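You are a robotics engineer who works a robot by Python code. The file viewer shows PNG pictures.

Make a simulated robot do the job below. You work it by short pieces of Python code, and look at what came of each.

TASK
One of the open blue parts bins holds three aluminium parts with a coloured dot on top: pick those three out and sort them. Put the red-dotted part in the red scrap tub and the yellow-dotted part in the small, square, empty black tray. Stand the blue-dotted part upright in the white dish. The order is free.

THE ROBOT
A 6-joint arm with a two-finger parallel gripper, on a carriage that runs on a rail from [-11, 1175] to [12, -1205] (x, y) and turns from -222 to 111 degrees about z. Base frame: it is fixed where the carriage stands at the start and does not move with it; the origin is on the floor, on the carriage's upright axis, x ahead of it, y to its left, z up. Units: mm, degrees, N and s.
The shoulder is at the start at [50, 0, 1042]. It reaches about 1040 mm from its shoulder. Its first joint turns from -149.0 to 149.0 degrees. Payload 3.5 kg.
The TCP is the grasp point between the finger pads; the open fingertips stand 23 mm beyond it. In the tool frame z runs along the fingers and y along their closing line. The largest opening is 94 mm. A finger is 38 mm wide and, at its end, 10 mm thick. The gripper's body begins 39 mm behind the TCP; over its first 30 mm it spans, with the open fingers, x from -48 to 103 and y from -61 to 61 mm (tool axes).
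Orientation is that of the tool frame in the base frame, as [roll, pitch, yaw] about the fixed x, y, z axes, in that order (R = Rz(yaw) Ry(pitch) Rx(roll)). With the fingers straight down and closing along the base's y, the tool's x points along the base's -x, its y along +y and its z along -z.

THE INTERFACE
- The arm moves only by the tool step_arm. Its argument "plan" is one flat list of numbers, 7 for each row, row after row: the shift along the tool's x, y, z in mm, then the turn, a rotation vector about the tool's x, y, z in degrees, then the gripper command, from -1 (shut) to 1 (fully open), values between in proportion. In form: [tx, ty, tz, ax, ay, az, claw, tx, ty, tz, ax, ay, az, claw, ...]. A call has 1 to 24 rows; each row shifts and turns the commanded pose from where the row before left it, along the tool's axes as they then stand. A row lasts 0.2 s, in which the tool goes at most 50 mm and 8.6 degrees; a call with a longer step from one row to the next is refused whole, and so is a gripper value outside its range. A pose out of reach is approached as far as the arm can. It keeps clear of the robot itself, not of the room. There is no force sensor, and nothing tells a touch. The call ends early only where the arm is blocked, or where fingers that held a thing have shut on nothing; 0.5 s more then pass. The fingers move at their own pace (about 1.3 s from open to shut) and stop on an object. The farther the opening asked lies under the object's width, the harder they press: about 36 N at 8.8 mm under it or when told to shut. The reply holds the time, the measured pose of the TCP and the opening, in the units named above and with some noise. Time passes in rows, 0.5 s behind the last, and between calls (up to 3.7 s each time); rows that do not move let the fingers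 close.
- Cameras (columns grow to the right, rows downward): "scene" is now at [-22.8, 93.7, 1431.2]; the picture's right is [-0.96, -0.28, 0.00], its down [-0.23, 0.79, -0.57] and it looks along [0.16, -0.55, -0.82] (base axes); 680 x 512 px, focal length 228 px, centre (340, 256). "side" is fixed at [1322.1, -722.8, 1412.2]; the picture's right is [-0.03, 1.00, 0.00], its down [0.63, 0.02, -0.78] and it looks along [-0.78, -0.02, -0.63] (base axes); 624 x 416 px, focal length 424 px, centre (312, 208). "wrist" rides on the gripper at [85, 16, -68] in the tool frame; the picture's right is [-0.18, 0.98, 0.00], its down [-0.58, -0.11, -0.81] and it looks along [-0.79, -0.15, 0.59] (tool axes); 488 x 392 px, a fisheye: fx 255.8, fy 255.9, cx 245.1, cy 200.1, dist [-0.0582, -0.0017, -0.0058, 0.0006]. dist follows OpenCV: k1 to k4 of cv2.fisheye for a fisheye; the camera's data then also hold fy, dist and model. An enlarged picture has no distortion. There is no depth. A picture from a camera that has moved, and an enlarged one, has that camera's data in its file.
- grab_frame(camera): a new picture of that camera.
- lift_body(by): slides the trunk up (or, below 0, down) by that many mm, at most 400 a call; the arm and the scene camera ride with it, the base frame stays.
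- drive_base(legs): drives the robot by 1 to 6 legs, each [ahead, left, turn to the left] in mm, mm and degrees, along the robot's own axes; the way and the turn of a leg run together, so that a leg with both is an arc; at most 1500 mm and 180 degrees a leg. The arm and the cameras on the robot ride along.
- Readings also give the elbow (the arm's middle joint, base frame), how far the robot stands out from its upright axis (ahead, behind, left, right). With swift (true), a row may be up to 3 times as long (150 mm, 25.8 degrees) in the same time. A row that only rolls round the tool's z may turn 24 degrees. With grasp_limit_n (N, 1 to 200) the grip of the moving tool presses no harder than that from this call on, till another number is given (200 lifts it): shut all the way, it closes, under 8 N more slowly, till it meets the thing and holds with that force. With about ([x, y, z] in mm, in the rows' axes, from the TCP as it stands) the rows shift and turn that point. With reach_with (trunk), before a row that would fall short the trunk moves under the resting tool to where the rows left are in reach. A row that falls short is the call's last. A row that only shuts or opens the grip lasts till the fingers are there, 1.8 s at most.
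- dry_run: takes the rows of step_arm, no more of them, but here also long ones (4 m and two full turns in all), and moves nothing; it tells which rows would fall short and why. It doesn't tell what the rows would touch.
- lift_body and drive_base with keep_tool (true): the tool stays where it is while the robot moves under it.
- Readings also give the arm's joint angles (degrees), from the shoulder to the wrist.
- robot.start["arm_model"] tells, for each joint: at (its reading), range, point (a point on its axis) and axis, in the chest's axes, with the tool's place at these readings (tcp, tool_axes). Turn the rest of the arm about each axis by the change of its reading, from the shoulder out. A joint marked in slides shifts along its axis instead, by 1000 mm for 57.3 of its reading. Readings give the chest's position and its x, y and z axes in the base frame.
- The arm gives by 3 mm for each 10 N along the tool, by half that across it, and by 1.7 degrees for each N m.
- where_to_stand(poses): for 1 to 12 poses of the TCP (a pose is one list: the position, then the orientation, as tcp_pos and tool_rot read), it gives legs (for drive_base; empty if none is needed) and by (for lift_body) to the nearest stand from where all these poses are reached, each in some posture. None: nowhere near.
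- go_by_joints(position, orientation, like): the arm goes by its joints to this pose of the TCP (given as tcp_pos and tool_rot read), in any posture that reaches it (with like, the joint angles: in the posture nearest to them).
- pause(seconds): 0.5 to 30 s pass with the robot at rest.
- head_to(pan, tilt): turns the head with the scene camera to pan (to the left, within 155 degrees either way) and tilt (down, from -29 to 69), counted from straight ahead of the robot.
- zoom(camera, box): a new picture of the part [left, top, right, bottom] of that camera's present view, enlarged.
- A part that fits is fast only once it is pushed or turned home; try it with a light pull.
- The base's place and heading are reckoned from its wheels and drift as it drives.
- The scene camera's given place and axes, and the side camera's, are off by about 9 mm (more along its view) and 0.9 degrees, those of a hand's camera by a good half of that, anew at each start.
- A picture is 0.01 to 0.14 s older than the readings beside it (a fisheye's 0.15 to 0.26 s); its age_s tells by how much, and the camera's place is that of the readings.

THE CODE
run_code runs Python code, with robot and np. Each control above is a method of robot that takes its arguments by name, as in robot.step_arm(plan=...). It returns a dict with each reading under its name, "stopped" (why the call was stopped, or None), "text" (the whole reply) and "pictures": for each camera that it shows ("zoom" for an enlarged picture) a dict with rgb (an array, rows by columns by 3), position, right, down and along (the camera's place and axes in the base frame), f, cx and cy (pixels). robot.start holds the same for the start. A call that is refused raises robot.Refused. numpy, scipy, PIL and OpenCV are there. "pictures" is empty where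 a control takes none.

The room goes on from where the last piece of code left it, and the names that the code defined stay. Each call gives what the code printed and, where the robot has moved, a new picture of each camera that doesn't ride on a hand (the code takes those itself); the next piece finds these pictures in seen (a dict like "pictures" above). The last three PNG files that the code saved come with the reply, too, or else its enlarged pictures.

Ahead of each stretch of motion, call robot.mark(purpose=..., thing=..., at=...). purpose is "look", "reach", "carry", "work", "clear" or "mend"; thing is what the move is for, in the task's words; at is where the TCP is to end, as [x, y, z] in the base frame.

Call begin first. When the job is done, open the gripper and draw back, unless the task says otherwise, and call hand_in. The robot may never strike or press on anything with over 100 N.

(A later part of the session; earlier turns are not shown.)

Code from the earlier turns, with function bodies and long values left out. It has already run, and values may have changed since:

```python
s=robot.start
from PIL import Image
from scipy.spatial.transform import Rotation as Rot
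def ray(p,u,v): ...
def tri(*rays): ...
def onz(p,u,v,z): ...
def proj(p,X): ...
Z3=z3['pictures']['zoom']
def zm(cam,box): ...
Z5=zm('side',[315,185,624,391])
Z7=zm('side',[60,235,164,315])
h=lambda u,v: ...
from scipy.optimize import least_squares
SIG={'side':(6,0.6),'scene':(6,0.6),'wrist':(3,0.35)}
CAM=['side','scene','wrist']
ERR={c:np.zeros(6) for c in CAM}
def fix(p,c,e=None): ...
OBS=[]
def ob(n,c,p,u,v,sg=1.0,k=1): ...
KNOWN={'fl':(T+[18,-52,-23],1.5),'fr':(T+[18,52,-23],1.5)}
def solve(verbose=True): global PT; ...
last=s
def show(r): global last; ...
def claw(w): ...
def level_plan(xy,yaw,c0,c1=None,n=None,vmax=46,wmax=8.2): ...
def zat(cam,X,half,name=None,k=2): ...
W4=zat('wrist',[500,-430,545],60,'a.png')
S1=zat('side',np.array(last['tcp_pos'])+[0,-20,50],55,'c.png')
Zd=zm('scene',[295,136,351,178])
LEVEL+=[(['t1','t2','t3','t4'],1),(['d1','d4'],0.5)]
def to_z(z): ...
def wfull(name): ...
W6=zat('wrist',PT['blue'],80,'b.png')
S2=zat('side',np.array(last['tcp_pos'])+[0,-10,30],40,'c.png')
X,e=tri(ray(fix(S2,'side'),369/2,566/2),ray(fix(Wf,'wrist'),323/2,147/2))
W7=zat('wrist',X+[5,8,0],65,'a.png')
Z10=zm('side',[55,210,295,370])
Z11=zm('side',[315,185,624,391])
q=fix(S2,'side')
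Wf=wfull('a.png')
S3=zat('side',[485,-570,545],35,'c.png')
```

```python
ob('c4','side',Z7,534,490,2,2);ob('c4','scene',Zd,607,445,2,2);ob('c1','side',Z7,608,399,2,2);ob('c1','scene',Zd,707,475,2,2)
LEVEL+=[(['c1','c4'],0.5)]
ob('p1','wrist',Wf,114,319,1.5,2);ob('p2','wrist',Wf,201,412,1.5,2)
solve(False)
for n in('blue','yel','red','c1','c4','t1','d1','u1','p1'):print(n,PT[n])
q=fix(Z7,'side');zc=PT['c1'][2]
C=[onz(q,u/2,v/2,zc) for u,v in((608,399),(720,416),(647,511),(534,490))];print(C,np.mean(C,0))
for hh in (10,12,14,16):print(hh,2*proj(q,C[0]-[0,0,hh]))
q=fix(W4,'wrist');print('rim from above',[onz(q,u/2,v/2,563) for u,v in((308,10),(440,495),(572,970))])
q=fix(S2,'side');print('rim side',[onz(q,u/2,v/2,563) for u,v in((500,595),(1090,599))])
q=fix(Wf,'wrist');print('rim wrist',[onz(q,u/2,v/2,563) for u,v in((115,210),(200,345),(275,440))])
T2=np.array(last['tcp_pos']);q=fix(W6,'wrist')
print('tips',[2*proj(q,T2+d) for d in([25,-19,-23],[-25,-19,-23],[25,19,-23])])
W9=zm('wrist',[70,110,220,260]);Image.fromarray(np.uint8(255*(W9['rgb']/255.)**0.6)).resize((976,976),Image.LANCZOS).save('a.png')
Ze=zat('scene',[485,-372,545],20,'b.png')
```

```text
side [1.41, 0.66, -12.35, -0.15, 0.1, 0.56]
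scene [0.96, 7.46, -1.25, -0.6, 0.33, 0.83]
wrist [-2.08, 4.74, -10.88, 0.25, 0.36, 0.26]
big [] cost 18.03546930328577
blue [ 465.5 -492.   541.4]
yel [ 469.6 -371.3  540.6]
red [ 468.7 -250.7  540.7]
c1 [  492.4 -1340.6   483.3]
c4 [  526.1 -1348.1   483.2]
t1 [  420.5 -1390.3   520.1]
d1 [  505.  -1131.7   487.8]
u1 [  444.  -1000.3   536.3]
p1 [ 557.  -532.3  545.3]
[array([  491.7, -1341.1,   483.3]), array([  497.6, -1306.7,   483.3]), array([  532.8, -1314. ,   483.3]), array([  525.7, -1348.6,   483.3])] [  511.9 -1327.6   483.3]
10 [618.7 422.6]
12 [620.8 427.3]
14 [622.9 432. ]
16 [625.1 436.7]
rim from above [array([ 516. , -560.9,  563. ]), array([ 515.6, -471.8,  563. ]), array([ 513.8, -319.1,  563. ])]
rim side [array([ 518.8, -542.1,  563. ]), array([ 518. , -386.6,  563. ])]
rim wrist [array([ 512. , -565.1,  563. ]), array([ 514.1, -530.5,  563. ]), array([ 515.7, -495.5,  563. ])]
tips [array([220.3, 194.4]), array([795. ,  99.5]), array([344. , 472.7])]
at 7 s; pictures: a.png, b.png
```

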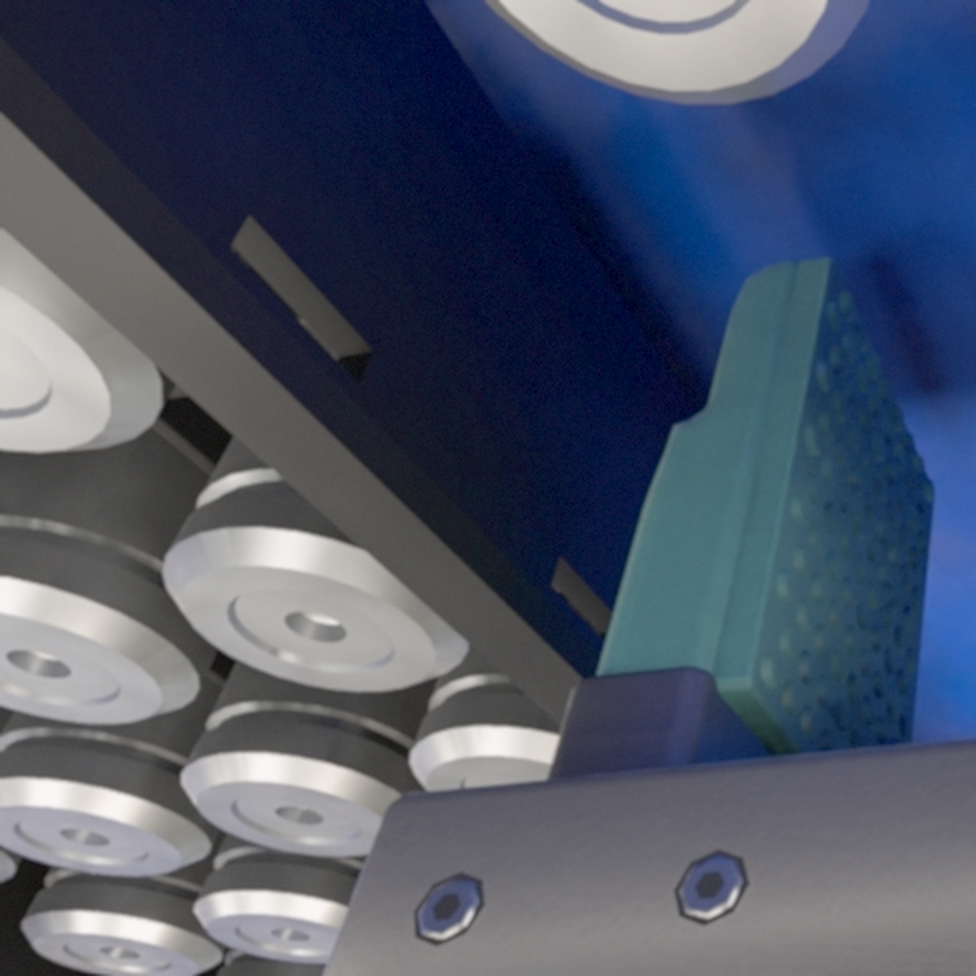

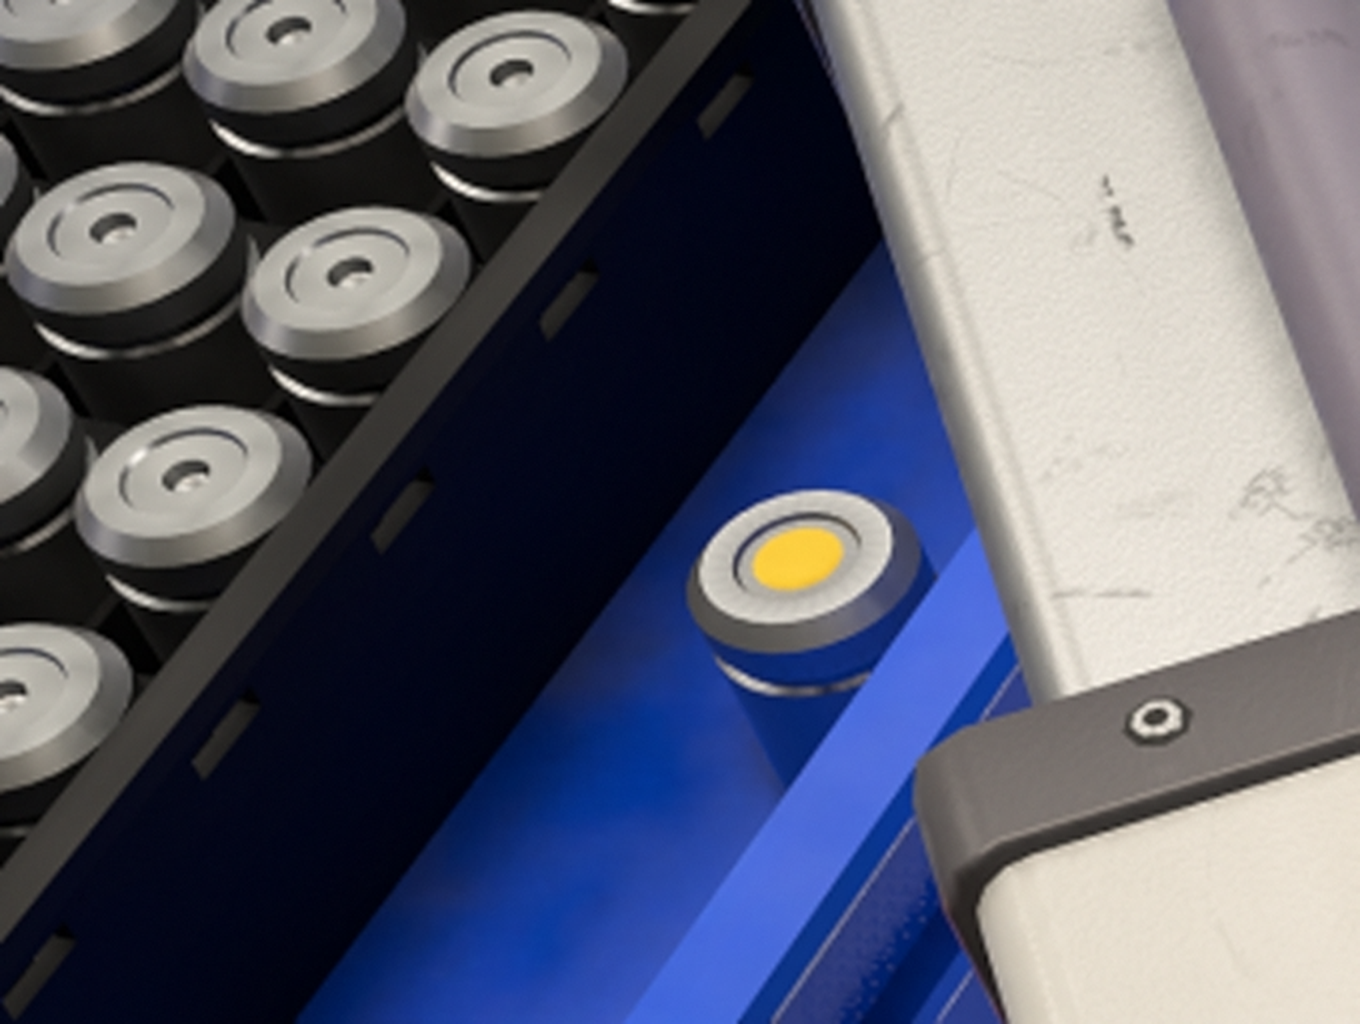

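```python
# general fit: tool-borne points and per-stop reading noise
OBS[:]=[o for o in OBS if o[2] is not Wf]
ob('p2','wrist',W9,316,626,3,2);ob('p1','wrist',Wf,114,319,2,2)
ob('yel','scene',Ze,797,559,1.2,2);ob('p3','scene',Ze,350,273,1.5,2);ob('p2','scene',Ze,511,73,1.5,2);ob('p4','scene',Ze,186,477,1.5,2)
ob('yel','side',S2,1093,528,1,2);ob('p1','side',S3,827,632,1,2);ob('p2','side',S3,1022,629,1,2);ob('p3','side',S3,1211,631,1,2)
print([ (n,2*proj(fix(Ze,'scene'),PT[n])) for n in('yel','p2','p3','p4')])
def pose(r): return np.array(r['tcp_pos']),Rot.from_euler('xyz',r['tool_rot'],degrees=True).as_matrix()
PO={0:pose(s),1:pose(dict(tcp_pos=[461.5,-489.9,869.7],tool_rot=[180,0.15,-90.2])),2:pose(last)}
TOBS=[];TK={}
def tob(n,st,c,p,u,v,sg=1.,k=2):TOBS.append((n,st,c,p,u/k,v/k,sg))
TK['b1']=(np.array([9.5,-39,-32.]),np.array([.5,1.5,10]));TK['b2']=(np.array([-9.5,-39,-32.]),np.array([.5,1.5,10]))
tob('b1',1,'side',S1,668,537);tob('b2',1,'side',S1,736,537);tob('b1',2,'side',S2,651,516);tob('b2',2,'side',S2,727,516)
tob('b1',2,'side',S3,946,364);tob('b2',2,'side',S3,1034,365)
TK['tl']=(np.array([18,-25.4,22.]),np.array([1,.4,1]));TK['tr']=(np.array([18,25.4,22.]),np.array([1,.4,1]));TK['tb']=(np.array([-17.5,-25.4,22.]),np.array([1.5,.4,1]))
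tob('tl',2,'wrist',W6,211,192);tob('tr',2,'wrist',W6,817,97);tob('tb',2,'wrist',W6,332,460,2)
def solve(show_=()):
    global PT,TP,NU
    names=sorted({o[0] for o in OBS});tn=sorted(TK)
    key=lambda c,p:(c,)+tuple(np.round(p['position'],1))
    shots=sorted({key(o[1],o[2]) for o in OBS if o[1]!='side'}|{key(o[2],o[3]) for o in TOBS if o[2]!='side'})
    X0=[KNOWN[n][0] if n in KNOWN else PT[n] if n in PT else tri(*[ray(fix(o[2],o[1]),o[3],o[4]) for o in OBS if o[0]==n])[0] for n in names]
    a=18+3*len(names);b=a+3*len(tn)
    def res(x):
        E={c:x[6*i:6*i+6] for i,c in enumerate(CAM)};P=dict(zip(names,x[18:a].reshape(-1,3)));Q=dict(zip(tn,x[a:b].reshape(-1,3)));N=dict(zip(shots,x[b:].reshape(-1,6)));r=[];ch={}
        def cam(c,p):
            if id(p) not in ch: ch[id(p)]=fix(p,c,E[c]+(N[key(c,p)] if c!='side' else 0))
            return ch[id(p)]
        for n,c,p,u,v,sg in OBS: r+=list((proj(cam(c,p),P[n])-[u,v])/sg)
        for n,st,c,p,u,v,sg in TOBS: r+=list((proj(cam(c,p),PO[st][0]+PO[st][1]@Q[n])-[u,v])/sg)
        for c in CAM: r+=list(E[c][:3]/SIG[c][0]/np.array([1,1,1.7]))+list(E[c][3:]/SIG[c][1])
        for n,(X,sg) in KNOWN.items(): r+=list((P[n]-X)/sg)
        for n,(X,sg) in TK.items(): r+=list((Q[n]-X)/sg)
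        for v in N.values(): r+=list(v/np.array([.6,.6,.6,.08,.08,.08]))
        for g,sg in LEVEL:
            z=np.array([P[n][2] for n in g]);r+=list((z-z.mean())/sg)
        return np.array(r)
    o=least_squares(res,np.r_[np.ravel([ERR[c] for c in CAM]),np.ravel(X0),np.ravel([TK[n][0] for n in tn]),np.zeros(6*len(shots))],method='lm',max_nfev=3000)
    C=np.linalg.inv(o.jac.T@o.jac);sd=dict(zip(names,np.sqrt(np.diag(C))[18:a].reshape(-1,3)))
    for i,c in enumerate(CAM): ERR[c]=o.x[6*i:6*i+6];print(c,ERR[c].round(2).tolist())
    PT=dict(zip(names,o.x[18:a].reshape(-1,3)));TP=dict(zip(tn,o.x[a:b].reshape(-1,3)))
    for n in show_: print(n,PT[n],sd[n])
    al=[(a_[0],a_[1]) for a_ in OBS]+[(a_[0],a_[1]) for a_ in TOBS];r=o.fun[:2*len(al)].reshape(-1,2)
    print('big',[(a_,b_.round(1).tolist()) for a_,b_ in zip(al,r) if abs(b_).max()>2],'cost',round(o.cost,1))
KNOWN['f2']=(PO[1][0]+[34.5,0,-23],1.5)
solve(('blue','yel','red','c1','c4','t1','d1','u1','p1'));print(TP)
zr=PT['yel'][2]+19
q=fix(W4,'wrist');print('rim from above',[onz(q,u/2,v/2,zr) for u,v in((308,10),(440,495),(572,970))])
q=fix(S2,'side');print('rim side',[onz(q,u/2,v/2,zr) for u,v in((500,595),(1090,599))])
q=fix(W9,'wrist');print('rim wrist',[onz(q,u/2,v/2,zr) for u,v in((2,115),(575,682))])
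q=fix(S3,'side');B=onz(q,623/2,421/2,PT['yel'][2]);a=np.linspace(0,2*np.pi,90)
for hh in (33,35,37,40):print(hh,np.array([2*proj(q,B+[15*np.cos(t),15*np.sin(t),-hh]) for t in a]).max(0))
```

```text
[('yel', array([810.6, 565.6])), ('p2', array([ 679.5, -101.8])), ('p3', array([524.6,  81.6])), ('p4', array([362.9, 282.1]))]
side [20.99, 16.36, -19.31, 0.49, -0.94, -0.15]
scene [-10.81, 25.87, 27.17, 0.53, 0.56, 2.81]
wrist [-1.54, 5.82, -8.49, 0.44, 0.38, 0.45]
blue [ 464.9 -490.4  543.5] [0.7 0.5 1. ]
yel [ 465.4 -378.6  546.8] [0.7 0.6 0.9]
red [ 467.8 -252.   545.2] [0.9 0.7 1. ]
c1 [  494.7 -1352.9   469.1] [2.5 2.2 2.2]
c4 [  528.7 -1360.3   469.1] [2.6 2.2 2.2]
t1 [  422.9 -1403.5   505.8] [2.6 2.5 2.1]
d1 [  507.1 -1137.6   477.4] [2.  1.6 1.8]
u1 [  445.8 -1002.3   528.1] [1.7 1.5 1.5]
p1 [ 556.7 -530.6  544.5] [0.7 0.6 1. ]
big [(('blue', 'side'), [3.9, -0.8]), (('yel', 'side'), [-11.5, -9.5]), (('red', 'side'), [2.6, 0.8]), (('blue', 'scene'), [2.2, -3.1]), (('yel', 'scene'), [13.0, -15.7]), (('red', 'scene'), [2.4, -0.6]), (('p2', 'side'), [3.9, 2.7]), (('p3', 'side'), [3.9, 3.6]), (('p4', 'side'), [4.8, 5.6]), (('p7', 'side'), [-2.3, 1.1]), (('p2', 'scene'), [-3.0, 3.2]), (('p3', 'scene'), [-3.8, 5.0]), (('p4', 'scene'), [-5.6, 6.5]), (('p7', 'scene'), [-0.3, 2.5]), (('p4', 'wrist'), [2.3, -0.8]), (('q8', 'side'), [-2.7, 1.3]), (('q8', 'scene'), [-0.6, 3.5]), (('q1', 'side'), [-2.4, -2.3]), (('fl', 'side'), [2.4, 0.3]), (('yel', 'wrist'), [2.2, -6.8]), (('p4', 'wrist'), [-1.6, 2.3]), (('t3', 'scene'), [-1.5, 2.1]), (('u2', 'side'), [1.6, 2.0]), (('yel', 'scene'), [-22.0, 24.0]), (('p3', 'scene'), [10.4, -12.3]), (('p2', 'scene'), [8.2, -9.3]), (('p4', 'scene'), [9.8, -10.7]), (('yel', 'side'), [-11.4, -9.4]), (('p2', 'side'), [2.1, 2.6]), (('p3', 'side'), [3.6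, 3.8]), (('b2', 1), [-2.5, -0.8])] cost 1838.7
{'b1': array([ 10. , -38.2, -29.1]), 'b2': array([ -9.7, -39.1, -30.4]), 'tb': array([-17.1, -25.4,  22.1]), 'tl': array([ 18.4, -25.5,  21.9]), 'tr': array([18. , 25.9, 21.7])}
rim from above [array([ 514.1, -559.6,  565.8]), array([ 513.7, -471.4,  565.8]), array([ 512.2, -320.6,  565.8])]
rim side [array([ 522. , -542. ,  565.8]), array([ 518.1, -387. ,  565.8])]
rim wrist [array([ 508.3, -555.8,  565.8]), array([ 508.7, -499.2,  565.8])]
33 [674.5 562.9]
35 [673.8 568.6]
37 [673.1 574.3]
40 [672.  582.9]
at 7 s; pictures: none, as the robot has not moved
```

```python
OBS[:]=[o for o in OBS if o[2] is not Ze]
ob('yel','scene',Ze,797,559,1.2,2);ob('p4','scene',Ze,350,273,1.5,2);ob('p3','scene',Ze,511,73,1.5,2)
solve(('blue','yel','red','c1','c4','t1','d1','u1','p1'));print(TP)
zr=PT['yel'][2]+19
for zr in (zr,zr-3):
    q=fix(W4,'wrist');print('rim from above',[onz(q,u/2,v/2,zr) for u,v in((308,10),(440,495),(572,970))])
    q=fix(S2,'side');print('rim side',[onz(q,u/2,v/2,zr) for u,v in((500,595),(1090,599))])
    q=fix(W9,'wrist');print('rim wrist',[onz(q,u/2,v/2,zr) for u,v in((2,115),(575,682))])
q=fix(S3,'side');B=onz(q,623/2,421/2,PT['yel'][2]);a=np.linspace(0,2*np.pi,90)
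for hh in (33,35,37,40):print(hh,np.array([2*proj(q,B+[15*np.cos(t),15*np.sin(t),-hh]) for t in a]).max(0))
```

```text
side [4.37, 0.33, -7.73, -0.17, 0.04, 0.43]
scene [2.05, 6.3, 2.71, -0.63, 0.27, 0.67]
wrist [-1.88, 5.04, -8.66, 0.29, 0.46, 0.2]
blue [ 464.8 -490.7  542.1] [0.7 0.5 1. ]
yel [ 468.7 -370.5  541.3] [0.7 0.6 1. ]
red [ 467.4 -250.5  541.5] [0.9 0.7 1. ]
c1 [  494.1 -1335.6   483.7] [2.5 2.1 2.1]
c4 [  527.7 -1343.    483.7] [2.5 2.1 2.1]
t1 [  422.8 -1385.2   520.4] [2.6 2.4 2.1]
d1 [  506.1 -1127.7   488.4] [2.  1.6 1.8]
u1 [ 445.  -996.9  536.8] [1.7 1.5 1.5]
p1 [ 556.1 -530.7  545.9] [0.7 0.6 1. ]
big [] cost 24.1
{'b1': array([  9.8, -38.4, -30.4]), 'b2': array([ -9.8, -39.4, -31.6]), 'tb': array([-17.1, -25.5,  22. ]), 'tl': array([ 18.5, -25.6,  21.8]), 'tr': array([18.2, 25.8, 21.9])}
rim from above [array([ 516.3, -558.9,  560.3]), array([ 515.7, -469.5,  560.3]), array([ 513.6, -316.3,  560.3])]
rim side [array([ 514.9, -540. ,  560.3]), array([ 513.6, -384.4,  560.3])]
rim wrist [array([ 514.2, -553.9,  560.3]), array([ 514.5, -492. ,  560.3])]
rim from above [array([ 516.9, -558.8,  557.3]), array([ 516.2, -468.6,  557.3]), array([ 514.1, -314.2,  557.3])]
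rim side [array([ 512.1, -539.4,  557.3]), array([ 510.7, -383.3,  557.3])]
rim wrist [array([ 517.5, -552.6,  557.3]), array([ 517.8, -487.7,  557.3])]
33 [673.8 562. ]
35 [673.1 567.7]
37 [672.3 573.3]
40 [671.2 581.7]
at 7 s; pictures: none, as the robot has not moved
```

```python
robot.mark(purpose='reach',thing='yellow-dotted part',at=[468.5,-370.5,545])
plan=level_plan([468.5,-370.5],None,claw(44),n=7)
show(robot.step_arm(plan=plan))
Wf=wfull('a.png')
W10=zat('wrist',PT['yel'],80,'b.png')
print(2*proj(fix(W10,'wrist'),PT['yel']),2*proj(fix(W10,'wrist'),np.r_[last['tcp_pos'][:2],541.4]))
S4=zat('side',[485,-570,545],35,'c.png')
```

```text
{'stopped': None, 't': 9.1, 'tcp_pos': [468.9, -370.1, 545.4], 'tool_rot': [180.0, 0.1, -90.2], 'gripper_width': 44.0, 'joint angles': [41.5, 0.0, 4.6, 4.6, 0.1, -90.1, -131.2], 'robot x, y, heading': [0.7, 0.6, -0.0], 'chest position': [0.4, -0.6, 717.5]}
[486.8 516.8] [484.8 520.9]
at 9 s; pictures: scene, side, a.png, b.png, c.png
```

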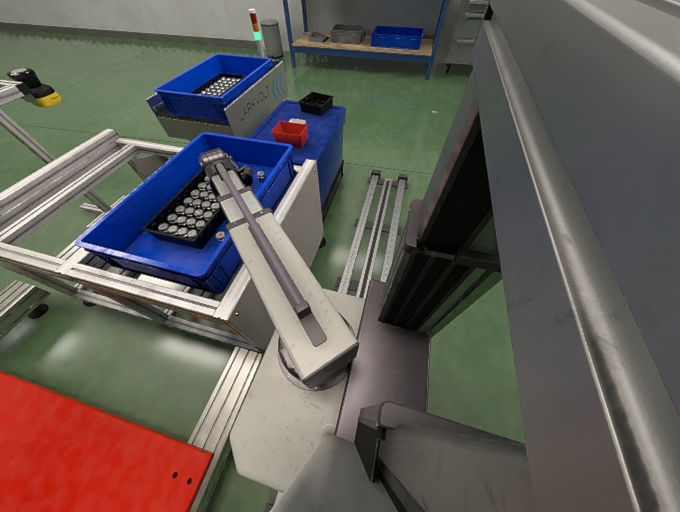

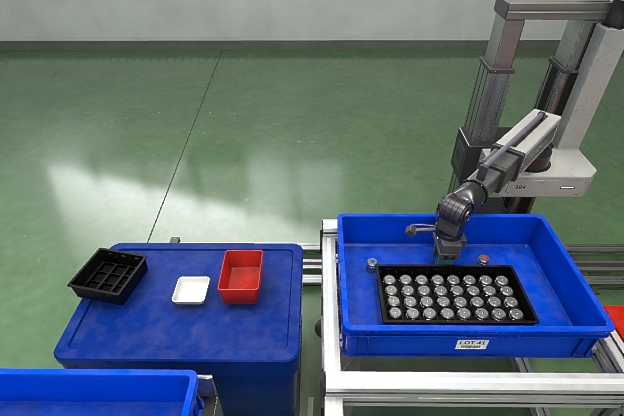

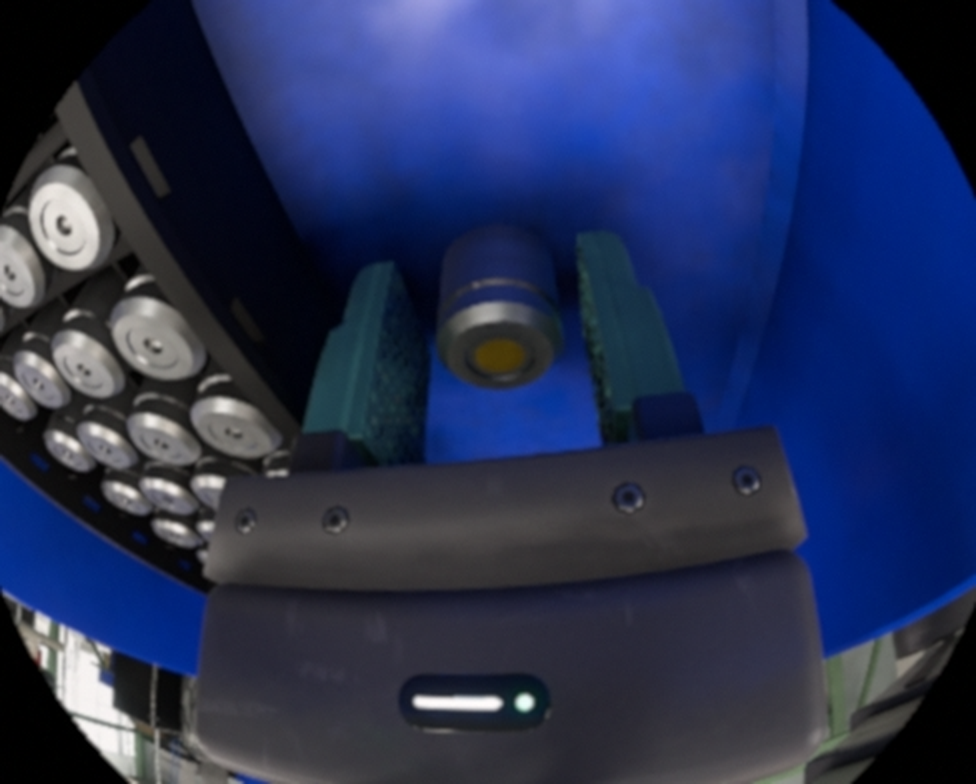

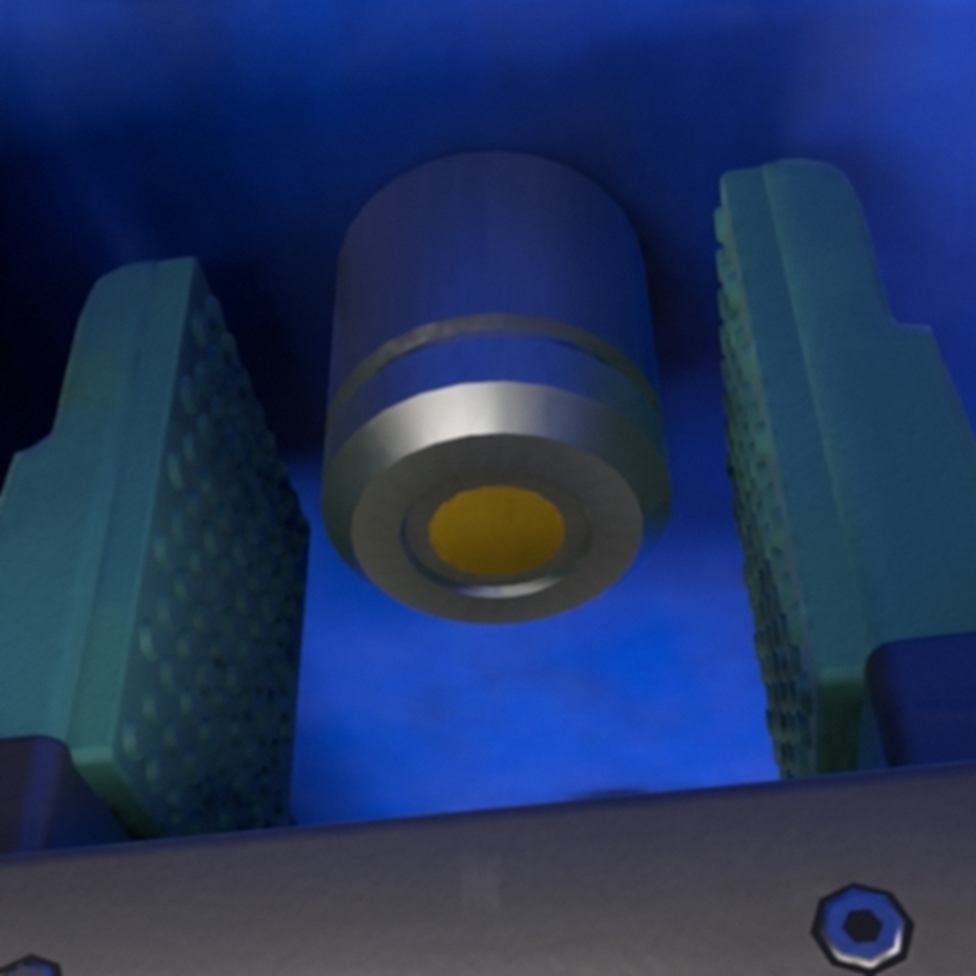

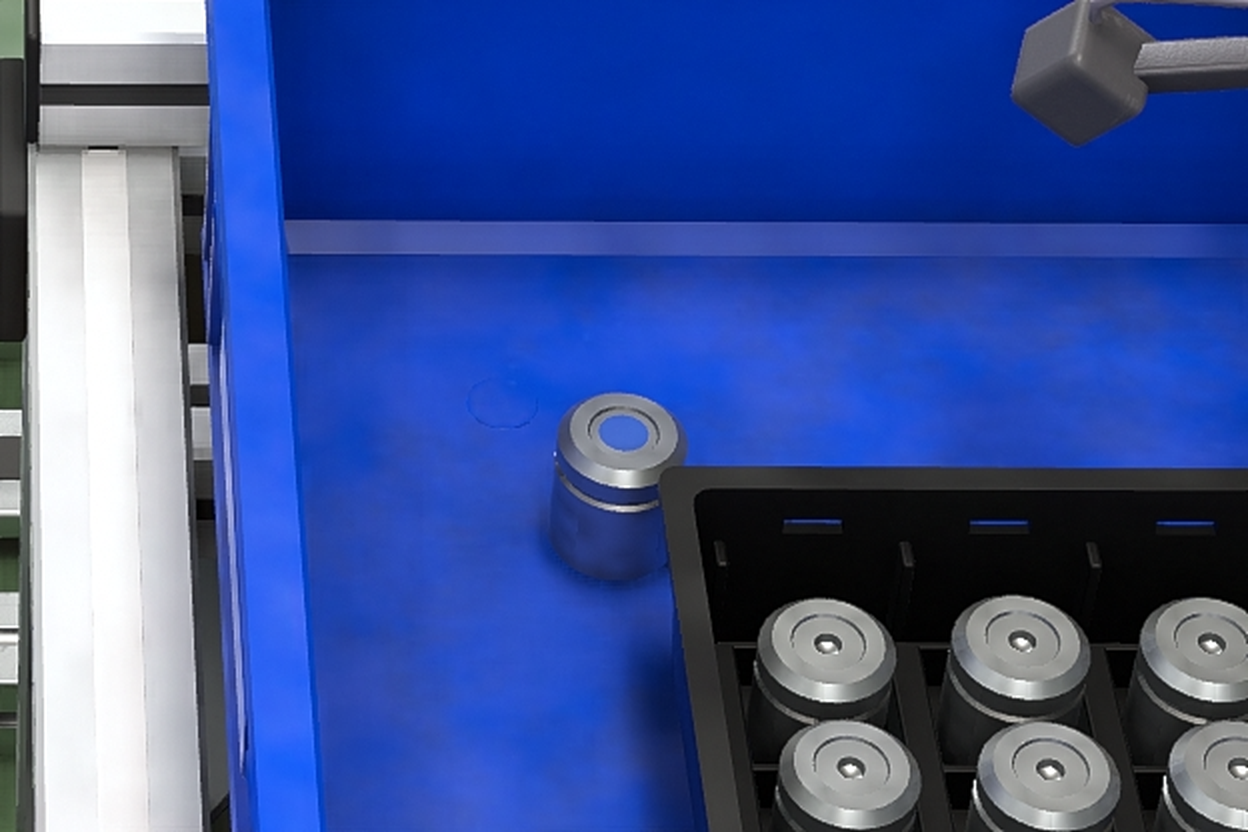

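```python
ob('yel','wrist',W10,497,529,1.2,2)
ob('blue2','side',S4,623,433,1,2)
Zf=zat('scene',[485,-570,542],20,'c.png')
show(robot.step_arm(plan=[0,0,0,0,0,0,-1],grasp_limit_n=20))
zg=last['tcp_pos'][2];cg=last['chest position'][2]
if 25<last['gripper_width']<33:
    robot.mark(purpose='carry',thing='yellow-dotted part to the black tray',at=[469,-370,685])
    to_z(685)
W11=zat('wrist',np.array(last['tcp_pos'])-[0,0,4],80,'b.png')
```

```text
{'stopped': None, 't': 10.5, 'tcp_pos': [468.6, -370.4, 545.5], 'tool_rot': [179.9, 0.0, -89.8], 'gripper_width': 30.5, 'joint angles': [41.5, 0.0, 4.6, 4.6, 0.1, -90.2, -131.6], 'robot x, y, heading': [0.7, 0.6, -0.0], 'chest position': [0.4, -0.6, 717.5]}
{'stopped': None, 't': 12.4, 'tcp_pos': [468.7, -371.2, 687.0], 'tool_rot': [179.9, 0.0, -89.9], 'gripper_width': 30.5, 'joint angles': [41.6, 0.0, 4.6, 4.6, 0.1, -90.1, -131.6], 'robot x, y, heading': [0.7, 0.6, -0.0], 'chest position': [0.1, -0.3, 858.7]}
at 12 s; pictures: scene, side, c.png, b.png
```

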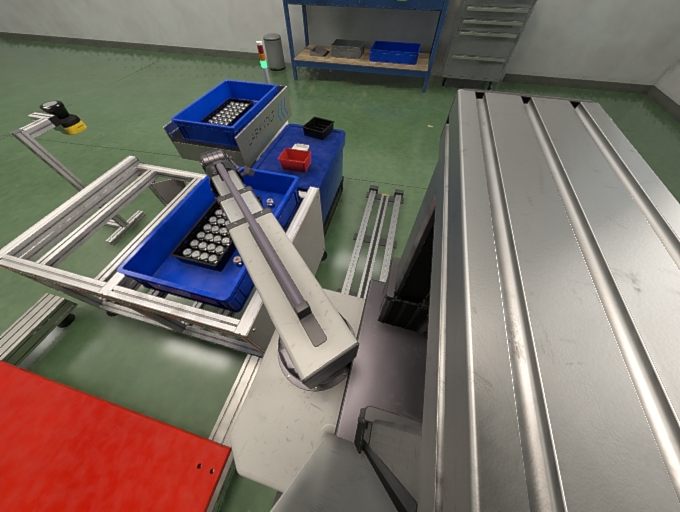

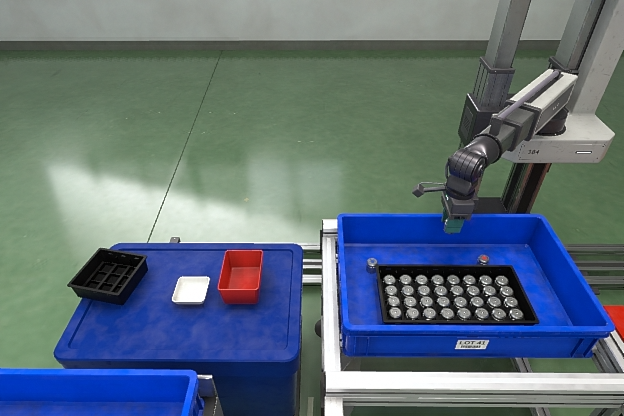

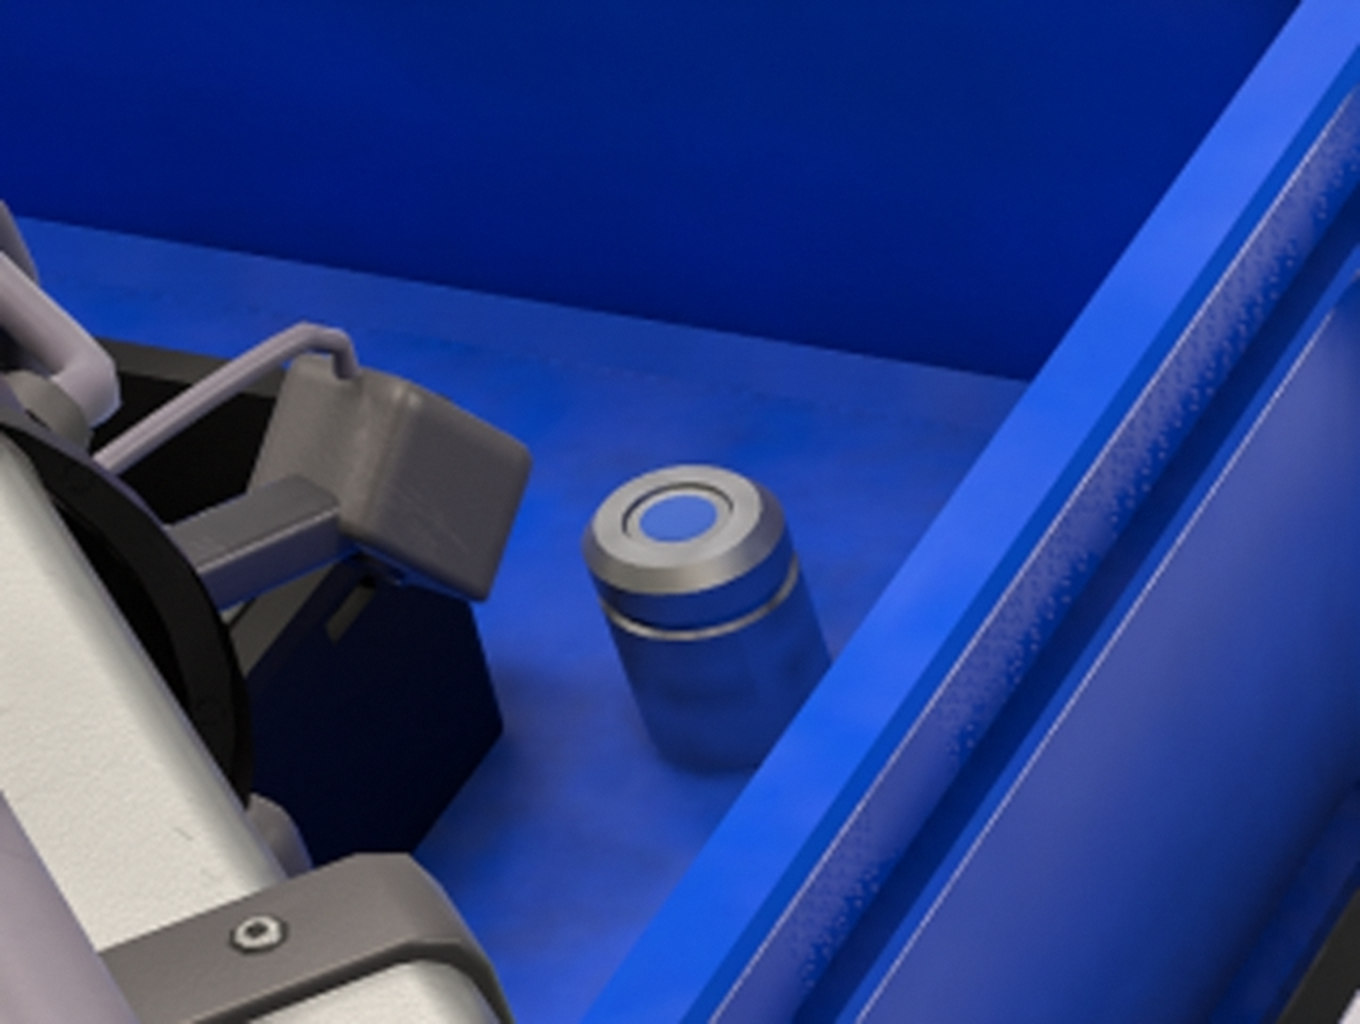

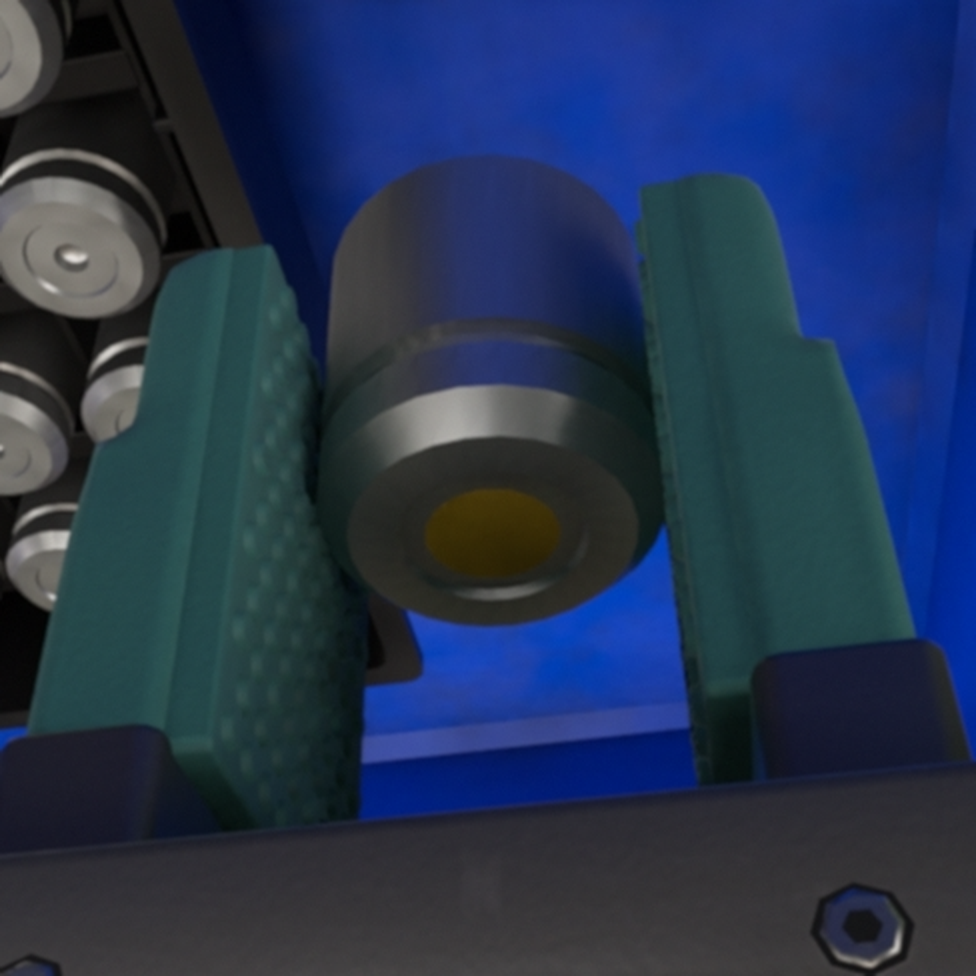

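```python
ob('blue2','scene',Zf,678,518,1.2,2);LEVEL[0]=(['blue','yel','red','blue2'],0.4)
robot.mark(purpose='carry',thing='yellow-dotted part to the black tray',at=[476,-1121,687])
show(robot.drive_base(legs=[[7.2,-750,0]]))
Wf=wfull('a.png')
S5=zat('side',np.array(last['tcp_pos'])+[0,-10,20],40,'c.png')
Zg=zat('scene',[512,-1322,500],32,'b.png')
P,R=pose(last)
print([2*proj(fix(S5,'side'),P+R@TP[n]) for n in('b1','b2')])
print([(n,2*proj(fix(Zg,'scene'),PT[n])) for n in('t1','t2','t3','t4','c1','c4')])
```

```text
{'stopped': None, 't': 16.3, 'tcp_pos': [471.7, -1112.3, 685.6], 'tool_rot': [180.0, 0.2, -90.4], 'gripper_width': 30.5, 'joint angles': [41.6, 0.0, 4.6, 4.6, 0.1, -90.2, -131.6], 'robot x, y, heading': [5.0, -735.9, -0.6], 'chest position': [6.0, -735.3, 857.4]}
[array([570.6, 485.6]), array([647.4, 485.8])]
[('t1', array([1049.4,  383.4])), ('t2', array([718.9, 742.6])), ('t3', array([276.2, 568.3])), ('t4', array([623.5, 232.6])), ('c1', array([783.8, 548.4])), ('c4', array([690.1, 511.6]))]
at 16 s; pictures: scene, side, a.png, c.png, b.png
```

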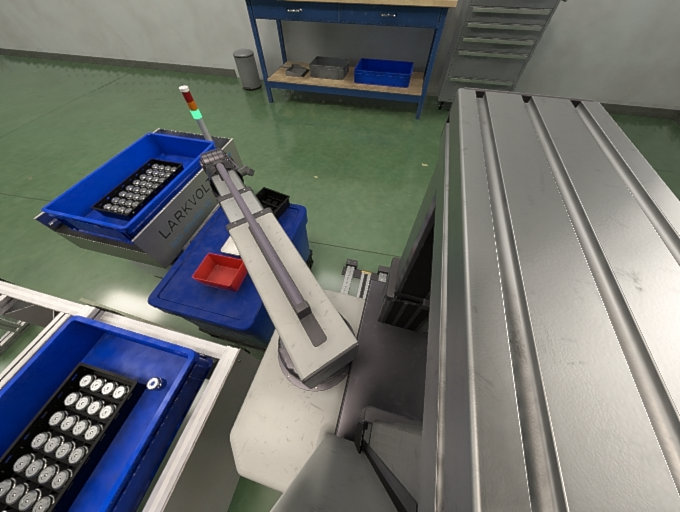

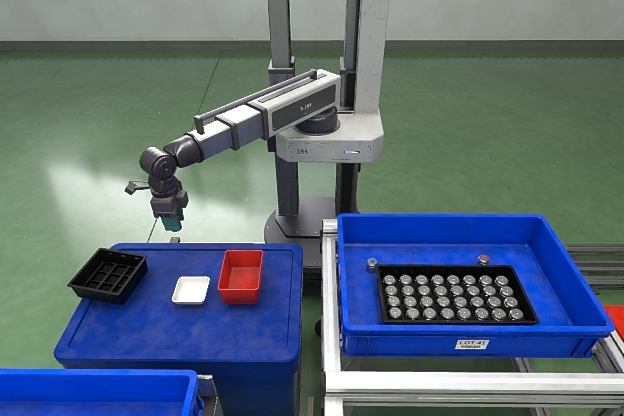

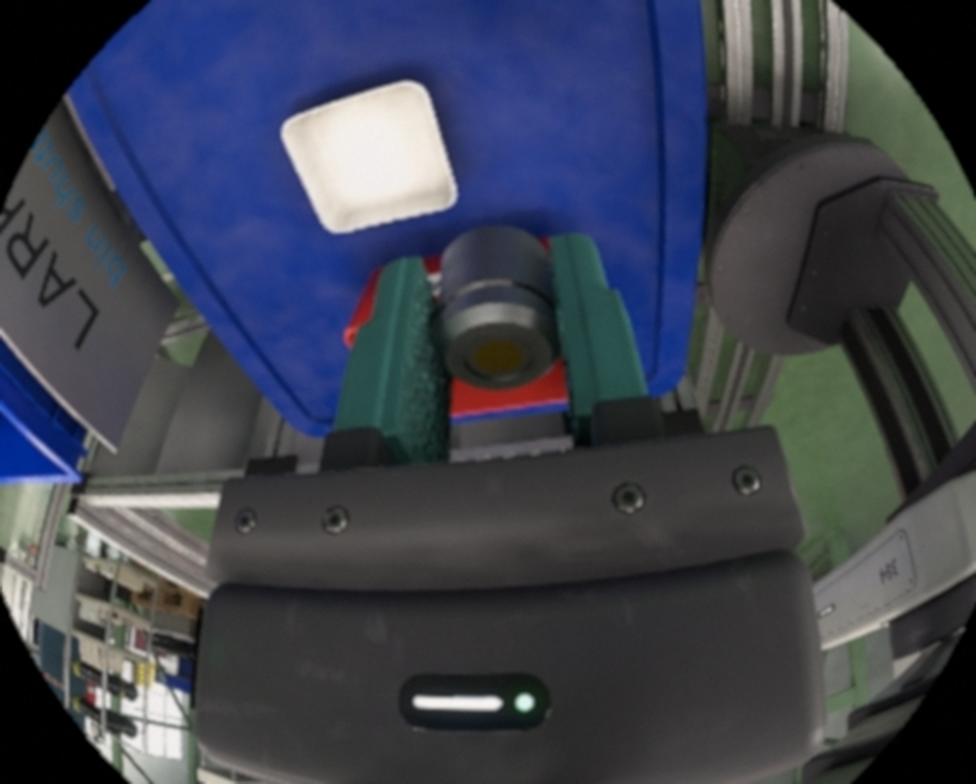

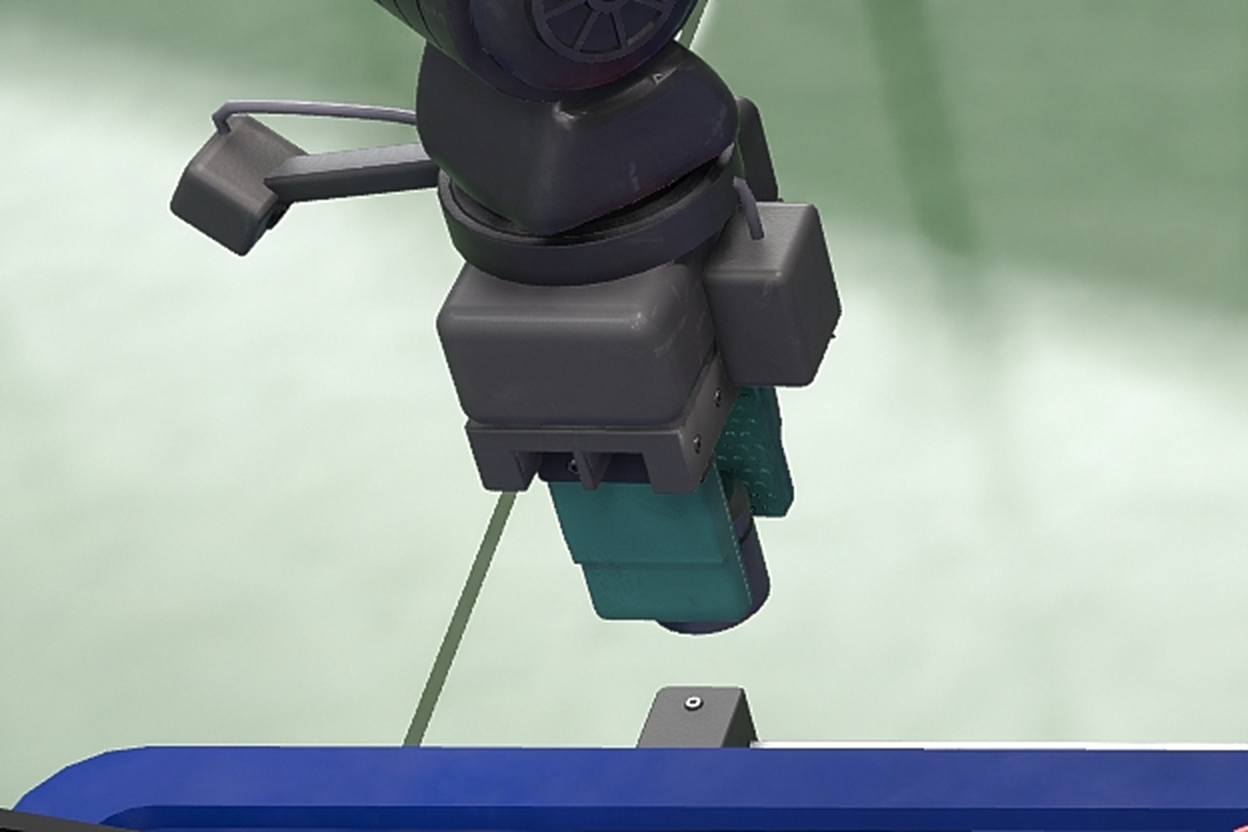

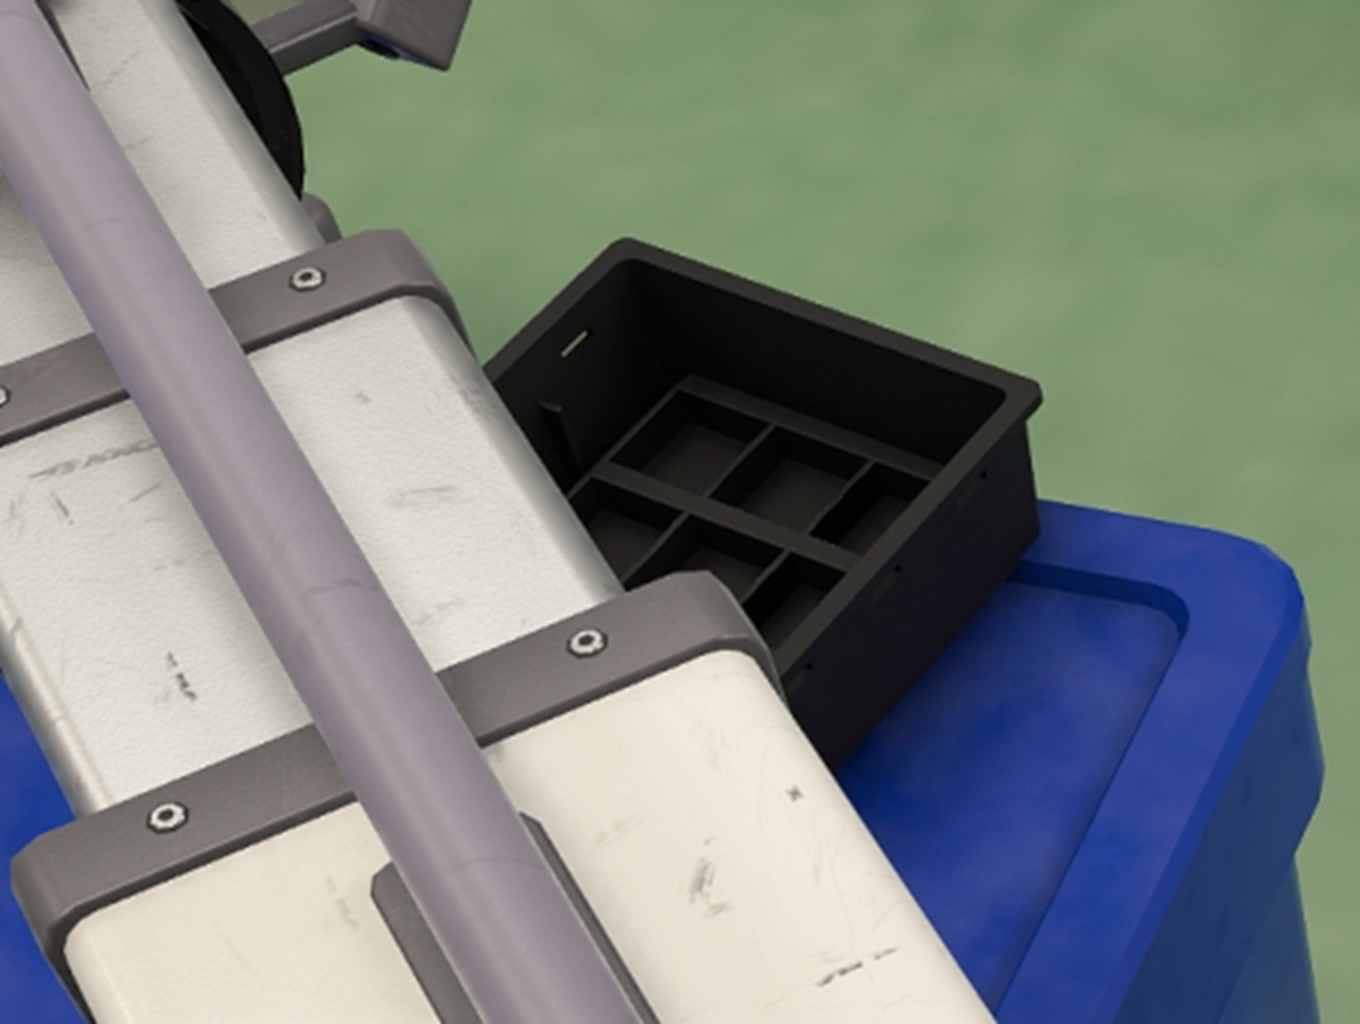

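```python
print(S5['position'],S4['position'],S5['along'].tolist(),S4['along'].tolist())
PO[3]=pose(last)
W12=zat('wrist',[550,-1085,488],58,'a.png')
Zh=zat('scene',[515,-940,520],30,'b.png')
Zi=zat('scene',[520,-530,542],35,'c.png')
print([(n,2*proj(fix(W12,'wrist'),PT[n])) for n in('d1','d4')])
print([(n,2*proj(fix(Zh,'scene'),PT[n])) for n in('u1','u2','u3','u4')])
print([(n,2*proj(fix(Zi,'scene'),PT[n])) for n in('p1','p2','p3')])
```

```text
[1322.1 -722.8 1412.2] [1322.1 -722.8 1412.2] [-0.7783, -0.0218, -0.6275] [-0.7783, -0.0218, -0.6275]
[('d1', array([719.6, 325.9])), ('d4', array([260.3, 443.6]))]
[('u1', array([1083.5,  326.6])), ('u2', array([834.8, 770.1])), ('u3', array([180.9, 622.3])), ('u4', array([466.8, 202. ]))]
[('p1', array([506.1, 459.7])), ('p2', array([315.5, 748. ])), ('p3', array([ 102.3, 1051. ]))]
at 16 s; pictures: a.png, b.png, c.png
```

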